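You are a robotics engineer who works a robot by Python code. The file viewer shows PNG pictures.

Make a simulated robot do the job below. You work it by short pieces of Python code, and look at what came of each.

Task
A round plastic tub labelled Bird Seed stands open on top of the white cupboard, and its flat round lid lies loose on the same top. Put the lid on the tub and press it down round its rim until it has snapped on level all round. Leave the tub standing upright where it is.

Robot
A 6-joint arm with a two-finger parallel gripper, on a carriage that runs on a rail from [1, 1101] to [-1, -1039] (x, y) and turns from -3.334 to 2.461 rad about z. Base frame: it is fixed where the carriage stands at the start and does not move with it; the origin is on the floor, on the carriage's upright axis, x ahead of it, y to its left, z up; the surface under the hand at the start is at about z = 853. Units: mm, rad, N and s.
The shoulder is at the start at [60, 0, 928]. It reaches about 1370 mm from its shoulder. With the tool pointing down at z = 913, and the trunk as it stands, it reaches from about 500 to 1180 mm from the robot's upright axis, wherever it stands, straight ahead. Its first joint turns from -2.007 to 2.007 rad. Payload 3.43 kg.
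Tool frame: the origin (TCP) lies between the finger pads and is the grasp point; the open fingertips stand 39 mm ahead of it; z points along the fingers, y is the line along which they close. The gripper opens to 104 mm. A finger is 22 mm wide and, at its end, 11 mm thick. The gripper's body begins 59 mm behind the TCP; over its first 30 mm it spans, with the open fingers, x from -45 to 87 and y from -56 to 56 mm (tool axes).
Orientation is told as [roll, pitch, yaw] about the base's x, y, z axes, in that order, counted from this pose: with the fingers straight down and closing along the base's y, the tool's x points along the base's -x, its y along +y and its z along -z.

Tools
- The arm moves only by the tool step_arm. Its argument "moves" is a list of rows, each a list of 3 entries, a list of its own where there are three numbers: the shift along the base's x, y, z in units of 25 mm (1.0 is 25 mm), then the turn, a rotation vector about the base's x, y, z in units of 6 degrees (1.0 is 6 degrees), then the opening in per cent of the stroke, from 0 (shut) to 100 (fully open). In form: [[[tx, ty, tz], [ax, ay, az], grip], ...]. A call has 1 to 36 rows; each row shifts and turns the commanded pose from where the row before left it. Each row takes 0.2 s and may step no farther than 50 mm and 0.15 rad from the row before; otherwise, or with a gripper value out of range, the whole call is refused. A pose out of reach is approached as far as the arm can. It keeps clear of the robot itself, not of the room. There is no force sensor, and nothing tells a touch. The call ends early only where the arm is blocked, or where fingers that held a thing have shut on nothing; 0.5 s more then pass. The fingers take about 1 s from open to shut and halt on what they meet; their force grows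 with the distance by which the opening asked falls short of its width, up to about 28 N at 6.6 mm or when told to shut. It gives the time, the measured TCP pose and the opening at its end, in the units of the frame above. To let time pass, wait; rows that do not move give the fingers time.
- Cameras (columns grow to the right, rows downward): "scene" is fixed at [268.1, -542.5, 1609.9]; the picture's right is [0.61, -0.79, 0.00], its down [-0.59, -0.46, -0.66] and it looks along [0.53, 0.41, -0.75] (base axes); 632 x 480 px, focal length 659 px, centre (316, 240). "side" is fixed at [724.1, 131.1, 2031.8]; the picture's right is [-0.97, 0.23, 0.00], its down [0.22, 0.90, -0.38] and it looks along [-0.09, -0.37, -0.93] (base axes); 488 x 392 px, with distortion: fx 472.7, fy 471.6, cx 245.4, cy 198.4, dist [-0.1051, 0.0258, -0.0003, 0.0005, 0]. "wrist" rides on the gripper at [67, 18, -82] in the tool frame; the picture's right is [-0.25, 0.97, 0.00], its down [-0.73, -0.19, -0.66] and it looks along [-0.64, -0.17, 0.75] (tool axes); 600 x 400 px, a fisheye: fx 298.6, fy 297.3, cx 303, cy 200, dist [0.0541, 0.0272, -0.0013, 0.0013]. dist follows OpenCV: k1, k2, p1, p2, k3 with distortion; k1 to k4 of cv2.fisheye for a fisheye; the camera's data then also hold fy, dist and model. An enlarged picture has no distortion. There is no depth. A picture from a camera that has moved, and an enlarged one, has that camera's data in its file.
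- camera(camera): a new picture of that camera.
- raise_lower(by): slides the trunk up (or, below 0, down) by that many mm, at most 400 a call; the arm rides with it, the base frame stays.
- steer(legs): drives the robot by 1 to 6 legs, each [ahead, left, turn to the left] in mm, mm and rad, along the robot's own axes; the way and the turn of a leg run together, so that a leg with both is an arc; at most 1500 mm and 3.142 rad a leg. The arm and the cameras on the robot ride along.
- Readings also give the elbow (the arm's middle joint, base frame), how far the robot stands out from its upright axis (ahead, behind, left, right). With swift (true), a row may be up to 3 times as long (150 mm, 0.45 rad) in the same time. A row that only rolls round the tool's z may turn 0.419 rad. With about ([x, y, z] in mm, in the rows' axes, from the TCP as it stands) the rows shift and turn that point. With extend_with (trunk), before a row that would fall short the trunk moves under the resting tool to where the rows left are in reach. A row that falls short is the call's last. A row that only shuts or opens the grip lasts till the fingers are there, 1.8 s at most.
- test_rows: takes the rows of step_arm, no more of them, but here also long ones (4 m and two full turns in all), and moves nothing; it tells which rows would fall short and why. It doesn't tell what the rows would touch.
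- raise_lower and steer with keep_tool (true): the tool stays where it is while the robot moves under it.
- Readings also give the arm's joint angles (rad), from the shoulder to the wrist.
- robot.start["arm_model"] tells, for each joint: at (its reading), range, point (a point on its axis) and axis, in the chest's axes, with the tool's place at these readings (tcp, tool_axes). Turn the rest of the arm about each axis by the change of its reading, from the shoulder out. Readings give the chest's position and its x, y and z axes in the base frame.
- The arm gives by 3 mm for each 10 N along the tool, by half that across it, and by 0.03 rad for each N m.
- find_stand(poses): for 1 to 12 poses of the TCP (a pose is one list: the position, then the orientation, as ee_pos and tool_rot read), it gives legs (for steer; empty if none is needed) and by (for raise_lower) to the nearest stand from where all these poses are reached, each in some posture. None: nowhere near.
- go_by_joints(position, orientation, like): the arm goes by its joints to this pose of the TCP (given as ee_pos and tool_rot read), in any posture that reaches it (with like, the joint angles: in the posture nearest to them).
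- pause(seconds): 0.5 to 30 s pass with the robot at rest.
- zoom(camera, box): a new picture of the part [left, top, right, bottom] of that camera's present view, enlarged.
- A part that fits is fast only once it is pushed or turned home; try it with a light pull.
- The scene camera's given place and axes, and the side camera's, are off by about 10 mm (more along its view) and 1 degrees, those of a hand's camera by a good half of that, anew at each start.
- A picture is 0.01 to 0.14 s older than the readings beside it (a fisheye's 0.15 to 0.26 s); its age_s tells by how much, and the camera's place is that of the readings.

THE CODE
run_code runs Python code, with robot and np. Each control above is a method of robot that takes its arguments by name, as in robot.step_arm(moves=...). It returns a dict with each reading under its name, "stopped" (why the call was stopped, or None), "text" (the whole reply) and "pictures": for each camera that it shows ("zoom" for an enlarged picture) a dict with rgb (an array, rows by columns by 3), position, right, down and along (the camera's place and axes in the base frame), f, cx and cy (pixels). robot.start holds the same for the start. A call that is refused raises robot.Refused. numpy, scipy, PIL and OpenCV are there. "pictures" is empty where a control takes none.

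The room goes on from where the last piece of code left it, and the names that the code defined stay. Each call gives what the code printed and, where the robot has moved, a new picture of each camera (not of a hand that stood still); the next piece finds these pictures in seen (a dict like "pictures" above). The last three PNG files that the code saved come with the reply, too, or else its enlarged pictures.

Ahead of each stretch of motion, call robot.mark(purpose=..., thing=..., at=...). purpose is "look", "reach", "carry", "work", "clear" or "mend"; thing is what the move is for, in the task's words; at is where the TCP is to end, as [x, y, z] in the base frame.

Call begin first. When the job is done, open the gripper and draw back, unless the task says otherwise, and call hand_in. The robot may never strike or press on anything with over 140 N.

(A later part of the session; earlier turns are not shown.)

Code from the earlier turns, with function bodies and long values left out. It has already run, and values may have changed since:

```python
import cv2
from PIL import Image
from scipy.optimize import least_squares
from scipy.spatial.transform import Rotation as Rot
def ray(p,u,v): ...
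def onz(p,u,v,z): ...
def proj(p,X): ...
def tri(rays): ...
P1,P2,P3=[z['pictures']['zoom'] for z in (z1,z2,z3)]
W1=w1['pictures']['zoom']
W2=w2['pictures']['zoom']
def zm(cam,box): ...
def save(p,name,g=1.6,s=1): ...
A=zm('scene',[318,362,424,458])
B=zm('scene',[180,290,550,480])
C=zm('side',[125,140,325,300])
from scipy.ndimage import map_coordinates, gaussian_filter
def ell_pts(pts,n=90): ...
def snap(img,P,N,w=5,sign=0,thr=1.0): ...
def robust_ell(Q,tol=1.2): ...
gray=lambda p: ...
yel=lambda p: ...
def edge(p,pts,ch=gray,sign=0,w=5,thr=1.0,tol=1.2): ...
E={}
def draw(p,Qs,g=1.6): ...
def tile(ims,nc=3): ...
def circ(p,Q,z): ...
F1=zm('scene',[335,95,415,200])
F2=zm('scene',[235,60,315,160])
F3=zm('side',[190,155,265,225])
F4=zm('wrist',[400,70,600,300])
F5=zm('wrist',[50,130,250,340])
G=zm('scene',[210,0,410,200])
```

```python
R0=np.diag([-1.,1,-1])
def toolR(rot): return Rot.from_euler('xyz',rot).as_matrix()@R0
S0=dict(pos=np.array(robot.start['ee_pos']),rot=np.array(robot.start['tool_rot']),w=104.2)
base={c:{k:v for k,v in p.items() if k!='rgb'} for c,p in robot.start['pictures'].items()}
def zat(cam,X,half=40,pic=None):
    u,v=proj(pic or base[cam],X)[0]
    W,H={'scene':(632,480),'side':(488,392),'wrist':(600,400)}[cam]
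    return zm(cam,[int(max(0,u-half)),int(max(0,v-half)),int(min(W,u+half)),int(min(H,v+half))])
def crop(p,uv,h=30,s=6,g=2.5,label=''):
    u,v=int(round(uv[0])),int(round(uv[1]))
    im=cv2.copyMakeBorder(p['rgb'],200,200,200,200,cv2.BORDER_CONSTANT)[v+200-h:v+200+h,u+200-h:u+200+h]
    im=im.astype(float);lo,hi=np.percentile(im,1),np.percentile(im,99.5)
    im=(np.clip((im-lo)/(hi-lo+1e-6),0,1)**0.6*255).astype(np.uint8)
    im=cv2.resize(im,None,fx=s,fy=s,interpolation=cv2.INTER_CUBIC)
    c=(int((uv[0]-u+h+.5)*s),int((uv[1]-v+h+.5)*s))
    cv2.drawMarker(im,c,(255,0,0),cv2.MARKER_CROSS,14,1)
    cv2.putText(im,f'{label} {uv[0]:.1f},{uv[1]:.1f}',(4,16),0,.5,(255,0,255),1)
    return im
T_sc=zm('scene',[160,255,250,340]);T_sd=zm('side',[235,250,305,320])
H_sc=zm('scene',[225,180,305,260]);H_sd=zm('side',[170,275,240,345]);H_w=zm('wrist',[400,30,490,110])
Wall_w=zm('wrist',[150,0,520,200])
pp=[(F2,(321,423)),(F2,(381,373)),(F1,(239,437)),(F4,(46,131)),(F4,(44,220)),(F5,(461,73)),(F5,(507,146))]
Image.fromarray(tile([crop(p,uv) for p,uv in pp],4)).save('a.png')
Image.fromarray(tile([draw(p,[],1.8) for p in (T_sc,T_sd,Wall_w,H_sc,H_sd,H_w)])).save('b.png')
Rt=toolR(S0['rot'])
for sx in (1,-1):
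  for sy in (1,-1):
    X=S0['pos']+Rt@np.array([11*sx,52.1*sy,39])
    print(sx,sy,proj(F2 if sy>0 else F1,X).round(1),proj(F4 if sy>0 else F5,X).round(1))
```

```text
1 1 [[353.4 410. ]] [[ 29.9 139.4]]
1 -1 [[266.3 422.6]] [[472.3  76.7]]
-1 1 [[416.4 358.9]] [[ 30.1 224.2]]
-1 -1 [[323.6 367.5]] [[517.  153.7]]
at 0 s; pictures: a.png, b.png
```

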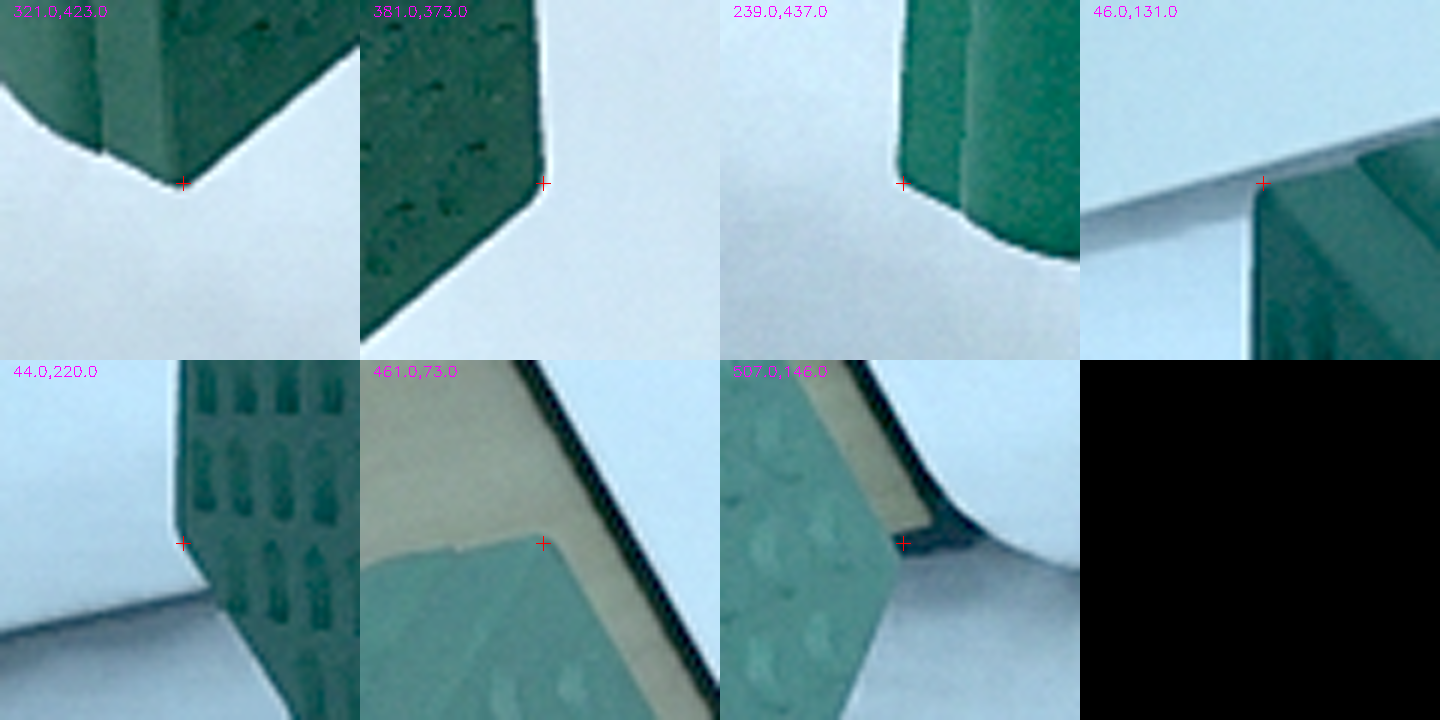

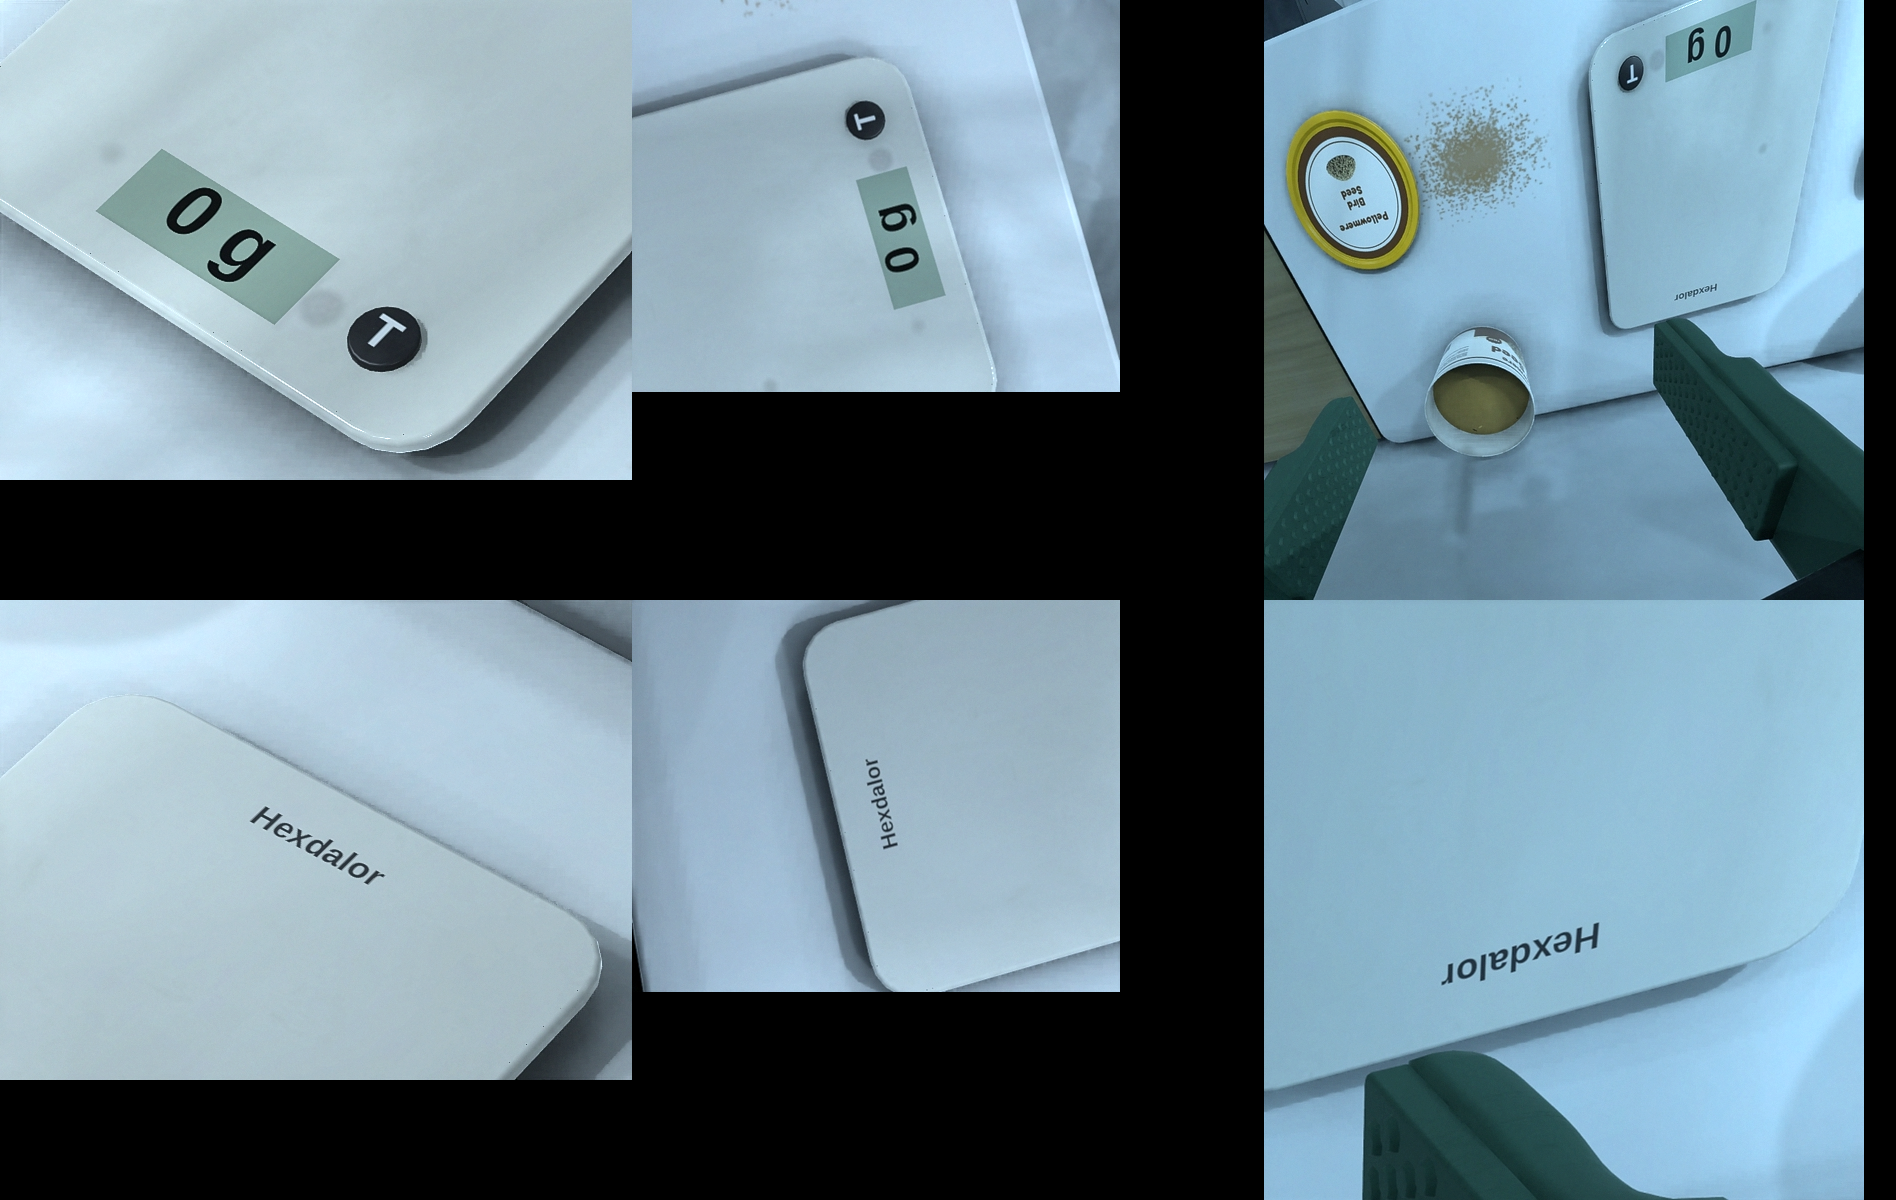

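```python
# observations: (kind,name,cam,pic,state,data)
OBS=[]
def add(kind,name,cam,p,S,d): OBS.append((kind,name,cam,{k:v for k,v in p.items() if k!='rgb'},S,np.array(d,float)))
for k,(p,Q) in E.items():
    n,c=k.split('_'); add('circ',{'rim':'rim','wh':'wh0'}[n],c,p,S0,Q)
for nm,c,p,uv in [((1,1),'scene',F2,(320.5,424.5)),((-1,1),'scene',F2,(381.5,374.5)),((1,-1),'scene',F1,(238,436.7)),
                  ((1,1),'wrist',F4,(44.7,131)),((-1,1),'wrist',F4,(43,218.5)),((1,-1),'wrist',F5,(462,71.3)),((-1,-1),'wrist',F5,(507.5,149))]:
    add('pad',nm,c,p,S0,uv)
for nm,c,p,uv in [('d1','scene',T_sc,(162,149)),('d2','scene',T_sc,(340,259.5)),('d3','scene',T_sc,(276,324)),('d4','scene',T_sc,(96,210)),
                  ('d1','side',T_sd,(262,309)),('d2','side',T_sd,(224,179.5)),('d3','side',T_sd,(275,166)),('d4','side',T_sd,(313.5,295)),
                  ('d1','wrist',Wall_w,(487,48)),('d2','wrist',Wall_w,(402,82)),
                  ('o','scene',H_sc,(365,274)),('o','side',H_sd,(241,172.5)),('o','wrist',H_w,(201,371)),
                  ('H','scene',H_sc,(263,218)),('H','side',H_sd,(258,241)),('H','wrist',H_w,(324,337))]:
    add('pt',nm,c,p,S0,uv)
def corr(p,cam,S,cp):
    q=dict(p);a=cp[cam]
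    if cam=='wrist':
        Rt=toolR(S['rot']);dt=Rt@a[:3];dR=Rot.from_rotvec(Rt@a[3:]).as_matrix()
    else: dt=a[:3];dR=Rot.from_rotvec(a[3:]).as_matrix()
    q['position']=np.array(p['position'])+dt
    for k in ('right','down','along'): q[k]=dR@np.array(p[k])
    q['cx']=p['cx']-.5;q['cy']=p['cy']-.5
    return q
def rays(p,Q):
    Q=np.atleast_2d(Q)
    return (Q[:,:1]-p['cx'])/p['f']*p['right']+(Q[:,1:]-p['cy'])/p['f']*p['down']+p['along']
INIT={'rim':[806,-292,963,54],'wh0':[617,-360,861,42]}
def BA(verbose=True,extra=None):
    names={};x0=[0.]*18+[11.,0.,39.]
    for kind,nm,c,p,S,d in OBS:
        if kind in('circ','pt','tpt') and nm not in names:
            v=INIT.get(nm)
            if v is None:
                v=onz(p,*d,870) if kind=='pt' else [0,0,0]
            names[nm]=slice(len(x0),len(x0)+len(v));x0+=list(v)
    sid={}
    for o in OBS:
        if id(o[4]) not in sid: sid[id(o[4])]=slice(len(x0),len(x0)+6);x0+=[0.]*6
    def f(x,split=False):
        cp={'scene':x[0:6]*[1,1,1,.001,.001,.001],'side':x[6:12]*[1,1,1,.001,.001,.001],'wrist':x[12:18]*[1,1,1,.001,.001,.001]}
        r=[x[0:6]/[10,10,10,14,14,14],x[6:12]/[10,10,12,14,14,14],x[12:18]/[5,5,5,8,8,8],(x[18:21]-[11,0,39])/[.4,.4,.5]]
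        for s in sid.values(): r.append(x[s]/[.3,.3,.3,1,1,1])
        n0=len(r)
        for kind,nm,c,p,S,d in OBS:
            q=corr(p,c,S,cp);e=x[sid[id(S)]];dR=Rot.from_rotvec(e[3:]*.001).as_matrix()
            if c=='wrist':
                q['position']=S['pos']+e[:3]+dR@(q['position']-S['pos'])
                for k in ('right','down','along'): q[k]=dR@q[k]
            if kind=='circ':
                a=x[names[nm]];D=rays(q,d);t=(a[2]-q['position'][2])/D[:,2];X=q['position']+D*t[:,None]
                r.append((np.linalg.norm(X[:,:2]-a[:2],axis=1)-a[3])/(0.8 if nm=='rim' else .25))
            else:
                if kind=='pt': X=x[names[nm]]
                else:
                    L=np.array([nm[0]*x[18],nm[1]*(S['w']/2+x[19]),x[20]]) if kind=='pad' else x[names[nm]]
                    X=S['pos']+e[:3]+dR@toolR(S['rot'])@L
                r.append((proj(q,X)[0]-d)/1.0)
        if split: return r[n0:],cp
        return np.concatenate(r)
    s=least_squares(f,x0,loss='soft_l1',f_scale=2);x=s.x
    sd=np.sqrt(np.diag(np.linalg.pinv(s.jac.T@s.jac)))
    r,cp=f(x,True)
    for c,i in (('scene',0),('side',6),('wrist',12)): print(c,x[i:i+6].round(1),sd[i:i+6].round(1))
    print('pad',x[18:21].round(2))
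    for n,sl in names.items(): print(n,x[sl].round(2),sd[sl].round(2));INIT[n]=x[sl]
    for sl in sid.values(): print('pose err',x[sl].round(2))
    if verbose: print([(o[1],o[2],round(float(np.sqrt(np.mean(e**2))),1)) for o,e in zip(OBS,r)])
    return cp
np.set_printoptions(suppress=True,linewidth=150)
CP=BA()
```

```text
scene [12.4 -3.6  1.   8.  10.7 -4.4] [2.9 2.4 3.2 2.1 1.9 2.4]
side [ 0.5 -5.3 -4.1  4.9  3.7 -0.7] [3.4 3.4 5.8 2.2 3.1 2.4]
wrist [-4.4 -1.7  4.4  1.8  5.6 -7. ] [0.5 0.4 0.9 2.1 2.2 2.1]
pad [10.62  0.26 38.95]
rim [ 805.59 -292.56  963.6    53.28] [1.09 0.73 1.65 0.36]
wh0 [ 619.6  -360.04  865.33   41.47] [0.8  1.   2.25 0.28]
d1 [609.96 -37.36 877.36] [0.98 1.52 2.33]
d2 [612.08 -96.28 876.95] [0.91 1.18 2.31]
d3 [588.72 -97.21 877.02] [0.99 1.19 2.32]
d4 [586.65 -38.   877.43] [1.05 1.53 2.35]
o [773.72 -75.11 875.4 ] [1.19 1.31 2.37]
H [771.88 -44.09 877.68] [1.21 1.49 2.35]
pose err [-0.01  0.01  0.    0.11  0.13 -0.02]
[('rim', 'scene', 0.3), ('rim', 'side', 0.4), ('rim', 'wrist', 0.3), ('wh0', 'scene', 0.2), ('wh0', 'wrist', 0.2), ('wh0', 'side', 0.4), ((1, 1), 'scene', 0.5), ((-1, 1), 'scene', 0.2), ((1, -1), 'scene', 0.4), ((1, 1), 'wrist', 0.2), ((-1, 1), 'wrist', 0.2), ((1, -1), 'wrist', 0.4), ((-1, -1), 'wrist', 0.3), ('d1', 'scene', 0.1), ('d2', 'scene', 0.2), ('d3', 'scene', 0.3), ('d4', 'scene', 0.1), ('d1', 'side', 0.4), ('d2', 'side', 0.3), ('d3', 'side', 0.5), ('d4', 'side', 0.2), ('d1', 'wrist', 0.2), ('d2', 'wrist', 0.9), ('o', 'scene', 1.3), ('o', 'side', 0.9), ('o', 'wrist', 1.3), ('H', 'scene', 1.3), ('H', 'side', 0.1), ('H', 'wrist', 0.9)]
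at 0 s; pictures: none, as the robot has not moved
```

```python
CMD=dict(pos=np.array([681.0,-240.5,1196.2]),R=Rot.identity(),g=100.)
def state(r): return dict(pos=np.array(r['ee_pos']),rot=np.array(r['tool_rot']),w=r['grip_width'])
def rows_from(poses,grips):
    rows=[];p,R=CMD['pos'],CMD['R']
    for (q,Q),g in zip(poses,grips):
        rows.append([((q-p)/25).tolist(),(np.degrees((Q*R.inv()).as_rotvec())/6).tolist(),float(g)]);p,R=q,Q
    return rows
def run(poses,grips=None):
    if grips is None: grips=[CMD['g']]*len(poses)
    r=robot.step_arm(moves=rows_from(poses,grips))
    CMD['pos'],CMD['R']=poses[-1];CMD['g']=grips[-1]
    print('t',r['t'],'pos',r['ee_pos'],'cmd',CMD['pos'].round(1),'rot',r['tool_rot'],'w',r['grip_width'],'stopped',r['stopped'])
    return r
def seg(p0,R0_,p1,R1,n,ease=True):
    p0=np.array(p0,float);p1=np.array(p1,float);rv=(R1*R0_.inv()).as_rotvec();out=[]
    for i in range(1,n+1):
        s=i/n
        if ease: s=s*s*(3-2*s)
        out.append((p0+(p1-p0)*s,Rot.from_rotvec(rv*s)*R0_))
    return out
def go(p,n,R=None,g=None):
    P=seg(CMD['pos'],CMD['R'],p,R if R is not None else CMD['R'],n)
    return run(P,None if g is None else [g]*n)
robot.mark(purpose='reach',thing='lid',at=[661,-360,927])
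r=go([661,-360,927],10);S1=state(r)
base1={c:p for c,p in r['pictures'].items()};print(base1.keys())
```

```text
t 0.6 pos [679.9, -241.1, 1194.4] cmd [ 661. -360.  927.] rot [-0.001, -0.001, -0.001] w 104.2 stopped None
dict_keys([])
at 1 s; pictures: scene, wrist, side
```

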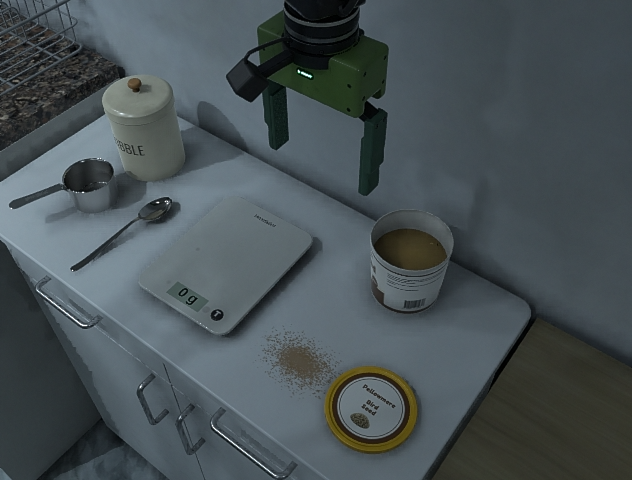

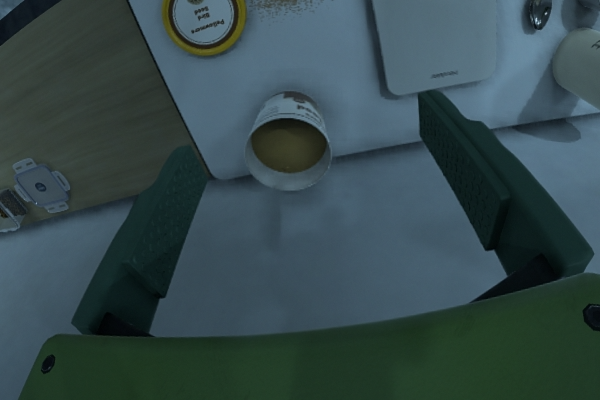

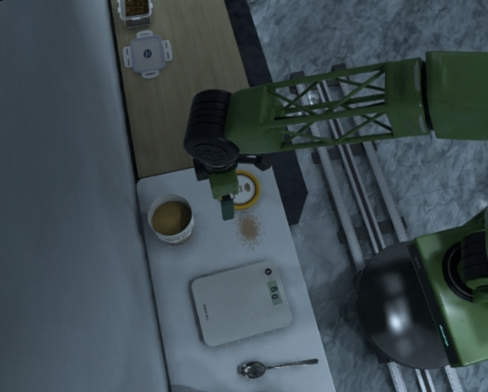

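```python
print(r['text'])
CMD['pos']=np.array(r['ee_pos'])
rows=rows_from(seg(CMD['pos'],CMD['R'],[661,-360,927],CMD['R'],10),[100]*10)
print(rows[:2])
print(robot.test_rows(moves=rows)['text'])
```

```text
t: 0.6
ee_pos: [679.9, -241.1, 1194.4]
tool_rot: [-0.001, -0.001, -0.001]
grip_width: 104.2
joint angles: [0.372, 0.281, 0.0, 1.766, 0.0, 1.094, -0.372]
elbow: [279.8, -84.2, 1577.9]
out of reach, approached as far as the arm can: row 1 (row 1: the arm would meet the robot's body; short by 6.0 mm and 0.0 rad)
joints allow a turn about the tool's z of: [3.316, -2.618]
trunk travel left (down, up): [-543.0, 447.0]
robot x, y, heading: [-2.4, 3.1, 0.003]
stands out: [747.0, 271.0, 1331.0, 1270.0]
chest position: [-0.4, 0.6, 927.2]
chest axes: [[1.0, 0.0, -0.0001], [0.0, 1.0, 0.0], [0.0001, 0.0, 1.0]]
[[[-0.021167999999997845, -0.13316800000000056, -0.2994880000000012], [0.0, 0.0, 0.0], 100.0], [[-0.05745600000000195, -0.36145599999999944, -0.8128960000000006], [0.0, 0.0, 0.0], 100.0]]
would fall short: row 1, 2, 3, 4, 5, 6, 7, 8, 9, 10 (row 1: the arm would meet the robot's body; short by 8.0 mm and 0.0 rad; no clear posture reaches the last pose from here; with extend_with the robot looks for a place from which the rows are in reach)
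at 1 s; pictures: scene, wrist, side
```

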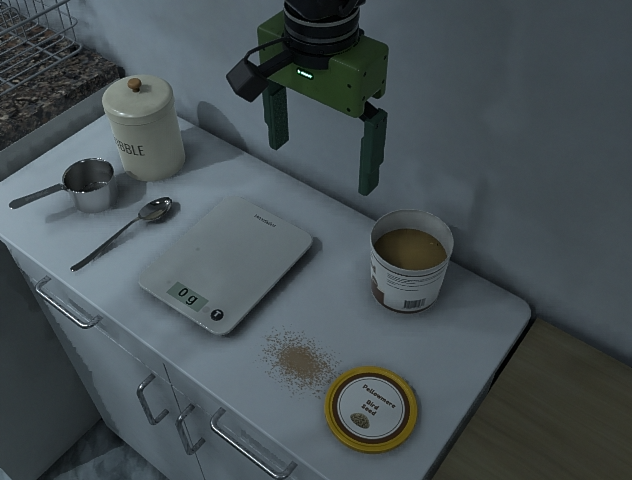

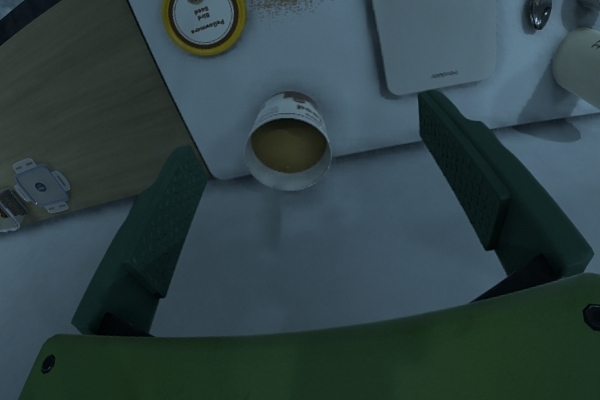

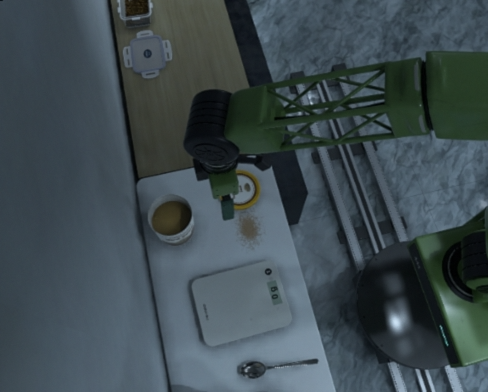

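```python
def tst(d,rv=(0,0,0)):
    return robot.test_rows(moves=[[list(np.array(d)/25),list(np.array(rv)/6),100]])['text']
for d in [(0,0,-100),(0,0,-300),(0,-20,0),(0,20,0),(20,0,0),(-20,0,0),(0,0,50),(100,-35,0),(0,240,-300),(0,100,-300),(126,-50,-190),(0,500,0),(200,-200,0)]:
    print(d,tst(d))
poses=[[661,-360,927,0,0,0],[653,-360,893,0,0,0],[840,-292,1030,0,0,0],[806,-292,985,0,0,0]]
print(robot.find_stand(poses=poses)['text'])
print(robot.find_stand(poses=poses+[[580,-360,893,0,0,0]])['text'])
save(zm('side',[300,30,488,392]),'a.png',1.8,2)
```

```text
(0, 0, -100) would fall short: row 1 (row 1: the arm would meet the robot's body; short by 55.0 mm and 0.0 rad; another posture of the arm reaches the last pose; with extend_with the robot looks for a place from which the rows are in reach)
(0, 0, -300) would fall short: row 1 (row 1: the arm would meet the robot's body; short by 255.0 mm and 0.0 rad; the last pose is in reach with the trunk moved by 200.0 mm; with extend_with the robot looks for a place from which the rows are in reach)
(0, -20, 0) would fall short: row 1 (row 1: the arm would meet the robot's body; short by 20.0 mm and 0.0 rad; no clear posture reaches the last pose from here; it does with the tool turned by [-0.262, 0.0, 0.0] rad about the base axes; with extend_with the robot looks for a place from which the rows are in reach)
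(0, 20, 0) every row is in reach
(20, 0, 0) every row is in reach
(-20, 0, 0) would fall short: row 1 (row 1: the arm would meet the robot's body; short by 20.0 mm and 0.0 rad; no clear posture reaches the last pose from here; it does with the tool turned by [-0.262, 0.0, 0.0] rad about the base axes; with extend_with the robot looks for a place from which the rows are in reach)
(0, 0, 50) would fall short: row 1 (row 1: the arm would meet the robot's body; short by 5.0 mm and 0.0 rad; another posture of the arm reaches the last pose; with extend_with the robot looks for a place from which the rows are in reach)
(100, -35, 0) every row is in reach
(0, 240, -300) every row is in reach
(0, 100, -300) every row is in reach
(126, -50, -190) would fall short: row 1 (row 1: the arm would meet the robot's body; short by 208.0 mm and 0.0 rad; no clear posture reaches the last pose from here; it does with the tool turned by [-0.262, 0.0, 0.0] rad about the base axes; with extend_with the robot looks for a place from which the rows are in reach)
(0, 500, 0) would fall short: row 1 (row 1: the arm would meet the robot's body; short by 18.0 mm and 0.0 rad; no clear posture reaches the last pose from here; it does with the tool turned by [0.0, 0.262, 0.0] rad about the base axes; with extend_with the robot looks for a place from which the rows are in reach)
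(200, -200, 0) would fall short: row 1 (row 1: the arm would meet the robot's body; short by 283.0 mm and 0.0 rad; no clear posture reaches the last pose from here; with extend_with the robot looks for a place from which the rows are in reach)
legs: [[0.0, 0.0, -0.262]]
by: 0.0
legs: [[0.0, 0.0, -0.262]]
by: 0.0
at 1 s; pictures: scene, wrist, side, a.png
```

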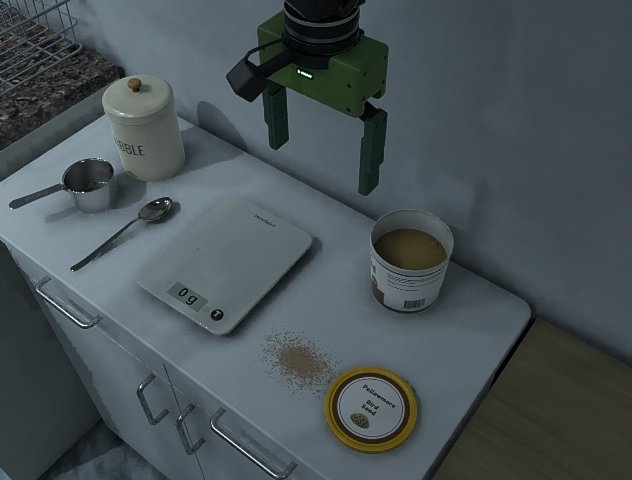

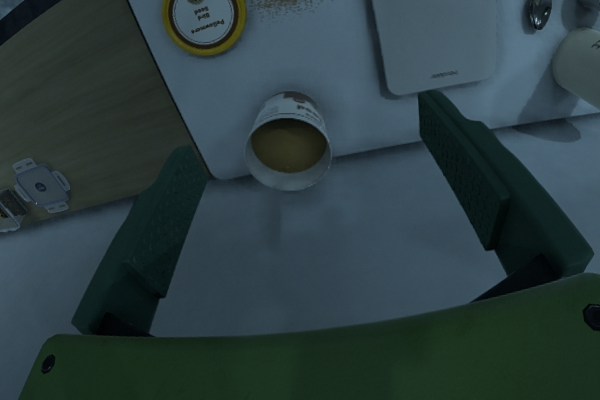

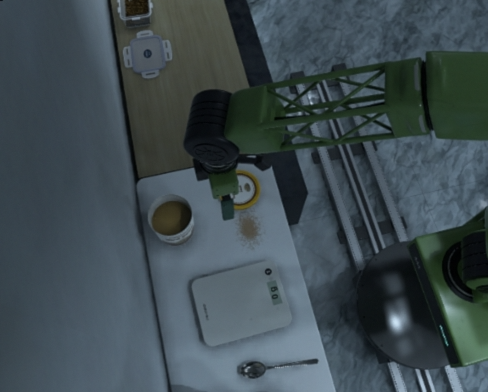

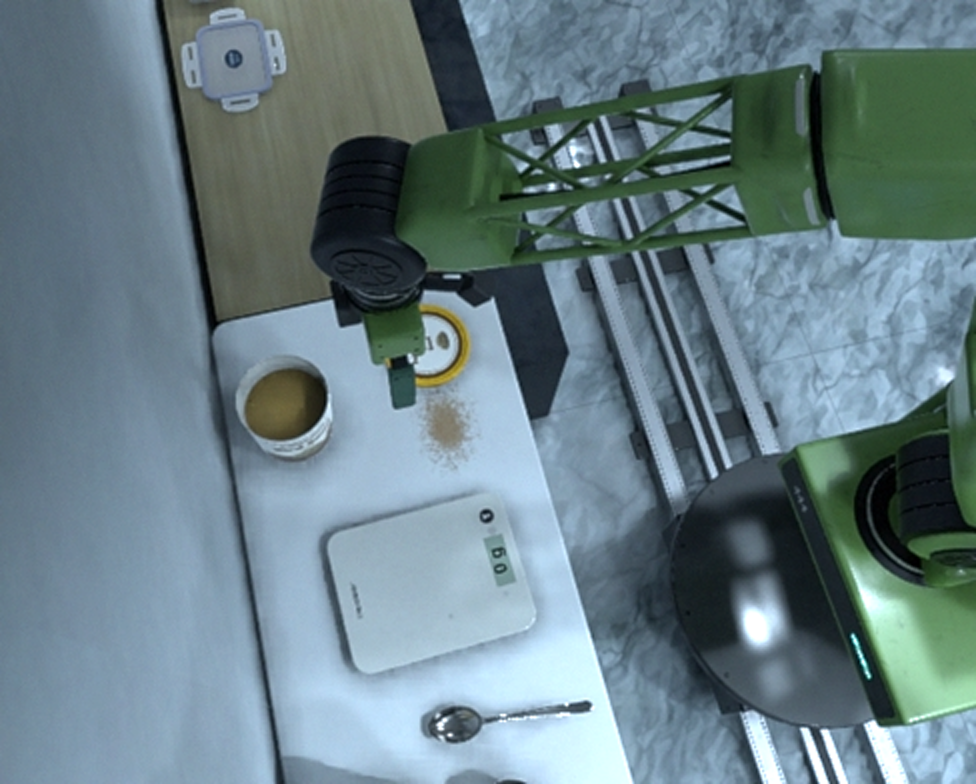

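```python
robot.mark(purpose='reach',thing='lid',at=[661,-360,927])
r=robot.steer(legs=[[0,0,-0.28]]);print(r['text'])
CMD['pos']=np.array(r['ee_pos']);CMD['R']=Rot.from_euler('xyz',r['tool_rot'])
def check(poses,grips=None):
    t=robot.test_rows(moves=rows_from(poses,grips or [CMD['g']]*len(poses)))['text']
    if 'every row is in reach' not in t: print(t);return False
    return True
_run=run
def run(poses,grips=None):
    if not check(poses,grips): raise RuntimeError('not in reach')
    r=_run(poses,grips)
    ex=[l for l in r['text'].split('\n') if not l.startswith(('t:','ee_pos','tool_rot','grip_width','elbow','trunk travel','robot x','stands out','chest'))]
    print(ex);return r
P=seg(CMD['pos'],CMD['R'],[661,-360,927],Rot.identity(),10)
if r['stopped'] is None and check(P):
    r=run(P);S1=state(r)
```

```text
t: 2.0
ee_pos: [585.6, -422.5, 1193.3]
tool_rot: [-0.002, 0.001, -0.285]
grip_width: 104.2
joint angles: [0.372, 0.281, 0.0, 1.765, 0.0, 1.096, -0.372]
elbow: [244.5, -159.4, 1578.6]
trunk travel left (down, up): [-543.0, 447.0]
robot x, y, heading: [1.2, -1.5, -0.285]
stands out: [748.0, 501.0, 1315.0, 1256.0]
chest position: [-0.4, 0.6, 927.2]
chest axes: [[0.9598, -0.2808, 0.0], [0.2808, 0.9598, 0.0], [0.0, 0.0, 1.0]]
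t 4.3 pos [661.1, -361.1, 927.2] cmd [ 661. -360.  927.] rot [0.004, -0.001, 0.004] w 104.2 stopped None
['joint angles: [0.234, 0.543, 0.0, 1.997, 0.007, 0.602, -0.529]', "joints allow a turn about the tool's z of: [3.491, -2.443]"]
at 4 s; pictures: scene, wrist, side
```

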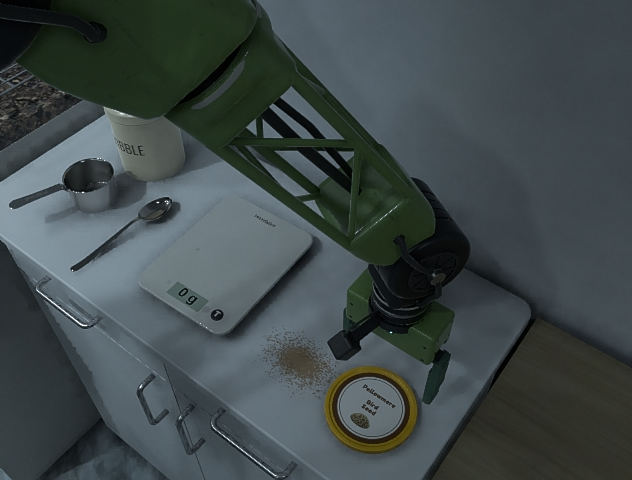

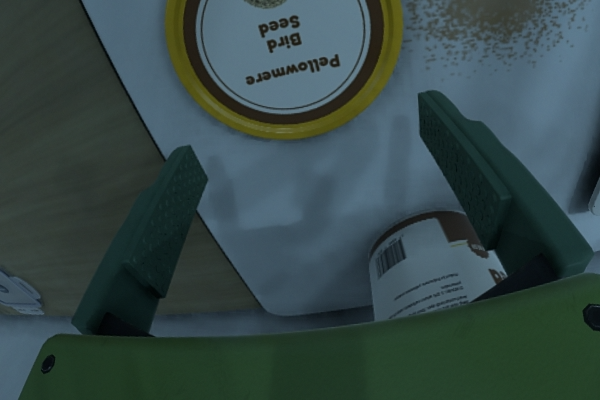

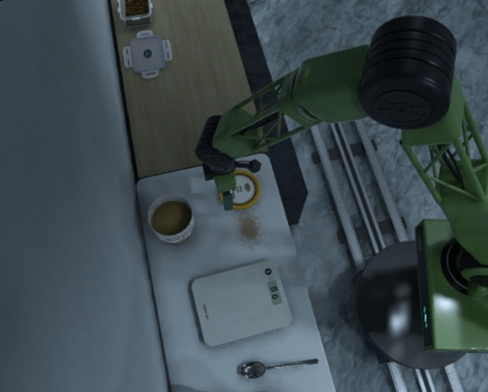

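```python
L1=zm('wrist',[150,0,420,150]);F6=zm('scene',[395,340,475,420]);F7=zm('side',[200,155,265,220]);Tb=zm('wrist',[350,190,520,330]);Sp=zm('wrist',[400,0,590,100])
def circ3(c,r,z,n=120,a0=0,a1=360):
    t=np.radians(np.linspace(a0,a1,n,endpoint=False));return np.stack([c[0]+r*np.cos(t),c[1]+r*np.sin(t),np.full(n,z)],1)
def edge3(p,cam,S,c,r,z,**k):
    q=corr(p,cam,S,CP);return edge(p,proj(q,circ3(c,r,z)),**k)
w=INIT['wh0']
Q1=edge3(L1,'wrist',S1,w,w[3]+.3,w[2],sign=-1,thr=5,w=5)
Q7=edge3(F7,'side',S1,w,w[3],w[2],sign=-1,thr=8,w=2.5)
print(circ(corr(L1,'wrist',S1,CP),Q1,w[2]))
pads=lambda S:np.array([S['pos']+toolR(S['rot'])@np.array([10.6*sx,(S['w']/2+.2)*sy,39]) for sx in(1,-1) for sy in (1,-1)])
print(proj(corr(F6,'scene',S1,CP),pads(S1)))
Image.fromarray(tile([draw(L1,[Q1],2),draw(F6,[proj(corr(F6,'scene',S1,CP),pads(S1))],2),draw(F7,[Q7,proj(corr(F7,'side',S1,CP),pads(S1))],2),draw(Tb,[],2.2),draw(Sp,[],2),crop(F6,proj(corr(F6,'scene',S1,CP),pads(S1))[1])])).save('a.png')
```

```text
(array([ 617.97, -361.98,   39.74]), np.float64(0.03))
[[-183.45972676  106.94664818]
 [ 246.10179361  380.33599734]
 [-126.13915785   37.55756702]
 [ 300.52652444  303.51251167]]
at 4 s; pictures: a.png
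```

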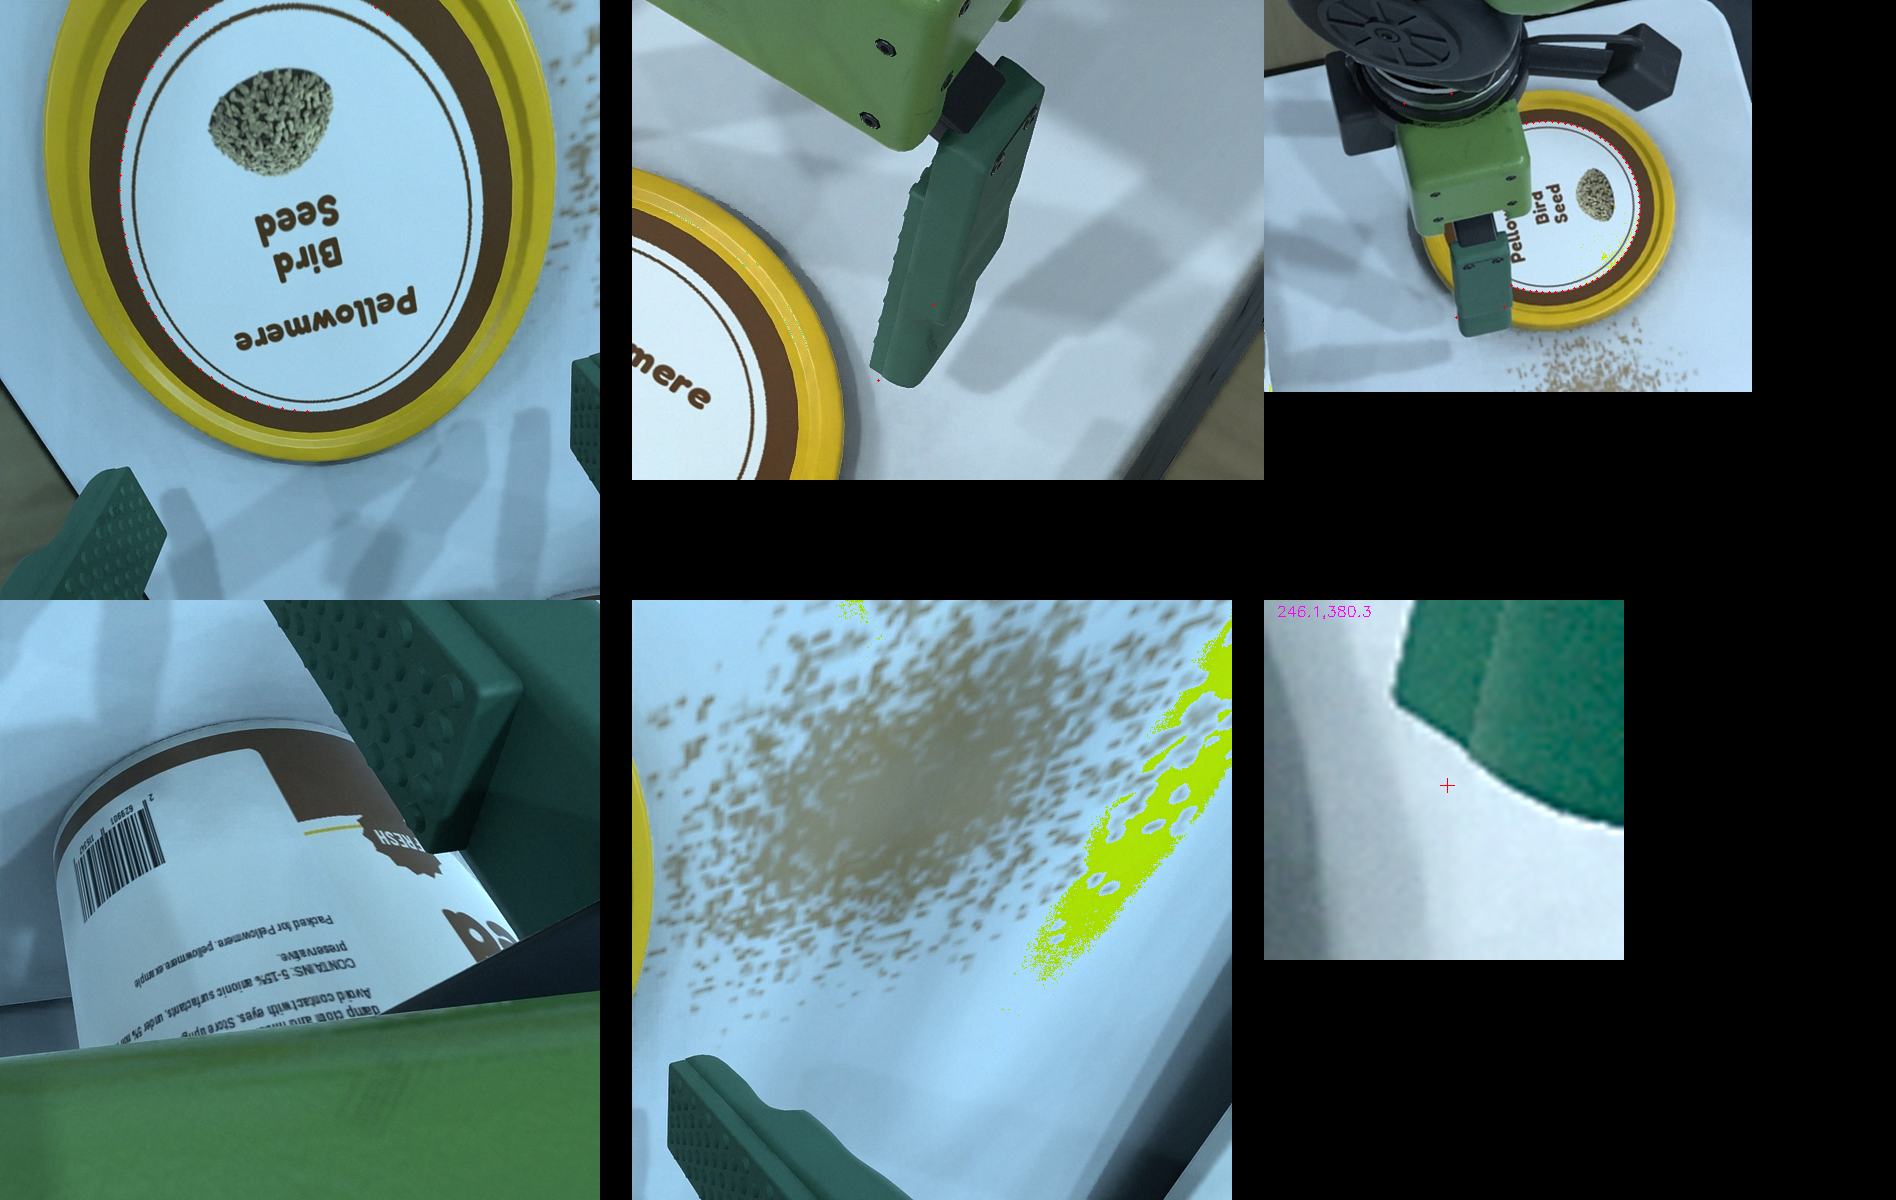

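```python
def draw(p,Qs,g=1.6):
    im=np.clip(p['rgb'].astype(float)*g,0,255).astype(np.uint8).copy()
    for Q in Qs:
        for q in Q: cv2.circle(im,(int(round(q[0])),int(round(q[1]))),1,(255,0,0),-1)
    return im
Q1=edge3(L1,'wrist',S1,[617.97,-361.98],39.74,w[2],sign=-1,thr=5,w=3);print(len(Q1))
add('circ','wh0','wrist',L1,S1,Q1);add('circ','wh0','side',F7,S1,Q7)
add('pad',(1,-1),'scene',F6,S1,(237,366))
CP=BA(False)
def ortho(p,cam,S,x0,x1,y0,y1,z,s=4):
    q=corr(p,cam,S,CP)
    xs=np.arange(x1,x0,-1/s);ys=np.arange(y1,y0,-1/s)
    X,Y=np.meshgrid(xs,ys,indexing='ij')
    uv=proj(q,np.stack([X.ravel(),Y.ravel(),np.full(X.size,z)],1)).reshape(*X.shape,2).astype(np.float32)
    return cv2.remap(p['rgb'],uv[...,0],uv[...,1],cv2.INTER_CUBIC)
Sp_s=zm('scene',[255,320,345,405]);Sp_d=zm('side',[222,200,285,262])
def hp(im):
    g=im[...,2].astype(float);return gaussian_filter(g,2)-gaussian_filter(g,10)
for z in np.arange(849,858,1.):
    a,b,c=[hp(ortho(p,cm,S1,590,660,-295,-215,z)) for p,cm in((Sp,'wrist'),(Sp_s,'scene'),(Sp_d,'side'))]
    win=cv2.createHanningWindow(a.shape[::-1],cv2.CV_64F)
    def sh(a,b):
        m=cv2.matchTemplate(a.astype(np.float32),b[30:-30,30:-30].astype(np.float32),cv2.TM_CCOEFF_NORMED);i=np.unravel_index(m.argmax(),m.shape);return (-(np.array(i)-30)/4).tolist(),round(float(m.max()),2)
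    print(z,sh(a,b),sh(a,c),sh(b,c))
```

```text
78
scene [  4.7 -10.6  10.8   7.6  11.6  -2.8] [1.4 1.7 1.2 1.5 1.5 2.3]
side [ 1.9  2.7 14.6  5.1  4.5  0.4] [3.  2.2 2.1 1.8 2.6 2.3]
wrist [-3.3 -1.6  2.1  1.4  6.1 -8.2] [0.3 0.3 0.7 1.6 1.8 2. ]
pad [10.9   1.28 39.03]
rim [ 808.36 -293.43  958.86   54.43] [0.46 0.42 0.74 0.11]
wh0 [ 618.37 -362.68  858.55   42.36] [0.39 0.32 0.76 0.07]
d1 [608.03 -32.89 870.65] [0.87 0.65 1.05]
d2 [610.29 -93.12 870.25] [0.76 0.57 1.03]
d3 [586.43 -94.09 870.33] [0.78 0.59 1.04]
d4 [584.23 -33.57 870.7 ] [0.88 0.67 1.07]
o [775.46 -71.24 868.55] [0.87 0.64 1.07]
H [773.54 -39.51 870.87] [0.91 0.66 1.06]
pose err [-0.09  0.02 -0.15  0.12  0.44  0.38]
pose err [ 0.08 -0.01  0.13  0.17 -0.32 -0.54]
849.0 ([-1.5, 0.25], 0.91) ([-0.25, 2.5], 0.9) ([1.25, 2.25], 0.95)
850.0 ([-1.25, 0.25], 0.93) ([-0.5, 1.75], 0.94) ([0.75, 1.5], 0.96)
851.0 ([-1.0, 0.0], 0.94) ([-0.75, 0.75], 0.96) ([0.25, 0.75], 0.96)
852.0 ([-0.75, -0.25], 0.93) ([-1.0, -0.25], 0.97) ([-0.25, 0.0], 0.95)
853.0 ([-0.5, -0.25], 0.9) ([-1.25, -1.0], 0.95) ([-0.75, -0.75], 0.95)
854.0 ([-0.25, -0.5], 0.87) ([-1.75, -2.0], 0.92) ([-1.5, -1.5], 0.95)
855.0 ([0.0, -0.75], 0.83) ([-2.0, -2.75], 0.88) ([-2.0, -2.0], 0.95)
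856.0 ([0.25, -1.0], 0.77) ([-2.25, -3.75], 0.82) ([-2.5, -2.75], 0.96)
857.0 ([0.5, -1.25], 0.71) ([-2.5, -4.5], 0.76) ([-3.0, -3.5], 0.96)
at 4 s; pictures: 053_zoom.png, 054_zoom.png
```

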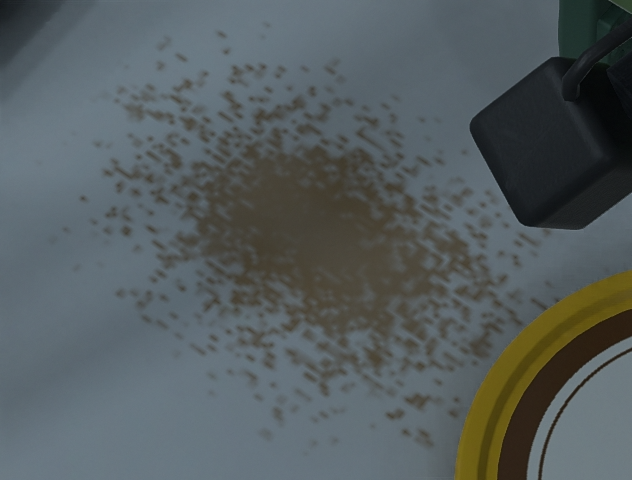

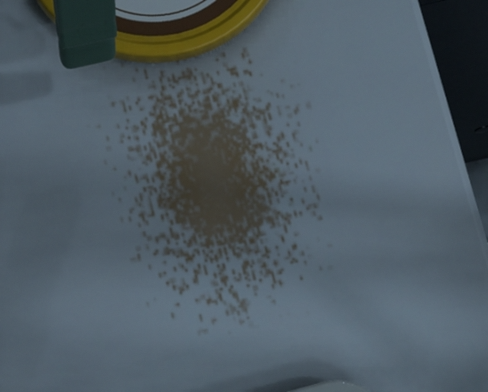

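```python
w=INIT['wh0']
def radial(p,cam,S,c,z,ch,rr,sign,angs):
    q=corr(p,cam,S,CP);g=gaussian_filter(ch(p),.7);out=[]
    for a in angs:
        t=np.radians(a);X=np.stack([c[0]+rr*np.cos(t),c[1]+rr*np.sin(t),np.full(len(rr),z)],1)
        uv=proj(q,X);v=map_coordinates(g,[uv[:,1],uv[:,0]],order=3,mode='nearest');d=np.gradient(v)*sign
        out.append(uv[d.argmax()])
    return np.array(out)
angs=np.arange(0,360,20)
for p,cam,S in ((A,'scene',S0),(L1,'wrist',S1)):
    Q=radial(p,cam,S,w,857,yel,np.arange(53,66,.05),-1,angs);q=corr(p,cam,S,CP)
    for z in (851.5,859,860): print(cam,z,np.array([np.linalg.norm(onz(q,*uv,z)[:2]-w[:2]) for uv in Q]).round(1))
q=corr(B,'scene',S0,CP)
print('front',[onz(q,u/2,v/2,852).round(1) for u,v in [(0,590),(250,780),(485,955)]])
print('back',[onz(q,u/2,v/2,852).round(1) for u,v in [(525,2),(925,210),(1160,335)]])
q=corr(C,'side',S0,CP)
print('back side',[onz(q,u/2,v/2,852).round(1) for u,v in [(60,240),(145,780),(53,240),(138,780)]])
q=corr(P1,'scene',S0,CP);print('tub base',[np.linalg.norm(onz(q,u,v,852)[:2]-INIT['rim'][:2]).round(1) for u,v in [(290,430),(240,421),(345,418)]])
q=corr(F7,'side',S1,CP)
for z in (1010,1040): print('black box',onz(q,62,60,z),onz(q,82,152,z))
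save(zm('side',[180,100,290,220]),'a.png',2.2,2);save(zm('scene',[320,160,500,410]),'b.png',2.2,2)
```

```text
scene 851.5 [62.2 62.7 62.7 62.3 61.3 60.2 58.9 57.7 56.6 58.4 58.5 58.6 58.5 56.7 57.8 59.  60.2 61.3]
scene 859 [58.2 58.3 58.3 58.3 58.3 58.3 58.4 58.5 58.5 61.2 61.8 61.8 61.2 58.5 58.4 58.2 58.2 58.2]
scene 860 [57.7 57.7 57.7 57.8 57.9 58.1 58.3 58.6 58.8 61.6 62.2 62.2 61.6 58.7 58.5 58.2 57.9 57.7]
wrist 851.5 [62.1 61.8 61.4 60.9 60.5 60.2 60.4 67.4 55.3 62.4 57.1 60.9 61.3 61.7 62.  62.2 62.3 62.3]
wrist 859 [58.1 58.1 58.1 58.1 58.2 58.2 58.6 65.4 53.9 60.4 55.1 58.4 58.3 58.2 58.1 58.1 58.  58.1]
wrist 860 [57.5 57.6 57.6 57.7 57.9 58.  58.4 65.2 53.8 60.2 54.9 58.  57.9 57.8 57.6 57.5 57.5 57.5]
front [array([ 510.9, -131.4,  852. ]), array([ 510.2, -260.4,  852. ]), array([ 510.6, -367.4,  852. ])]
back [array([ 890.6, -103.9,  852. ]), array([ 892.3, -321.8,  852. ]), array([ 891.8, -434.6,  852. ])]
back side [array([ 892.6, -430.1,  852. ]), array([ 894.9, -117.9,  852. ]), array([ 896.5, -431.1,  852. ]), array([ 898.4, -118.8,  852. ])]
tub base [np.float64(49.9), np.float64(49.9), np.float64(49.4)]
black box [ 704.63106896 -382.53167716 1010.        ] [ 704.98788717 -340.60219062 1010.        ]
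black box [ 705.24836051 -367.58737065 1040.        ] [ 705.59485046 -326.87155124 1040.        ]
at 4 s; pictures: a.png, b.png
```

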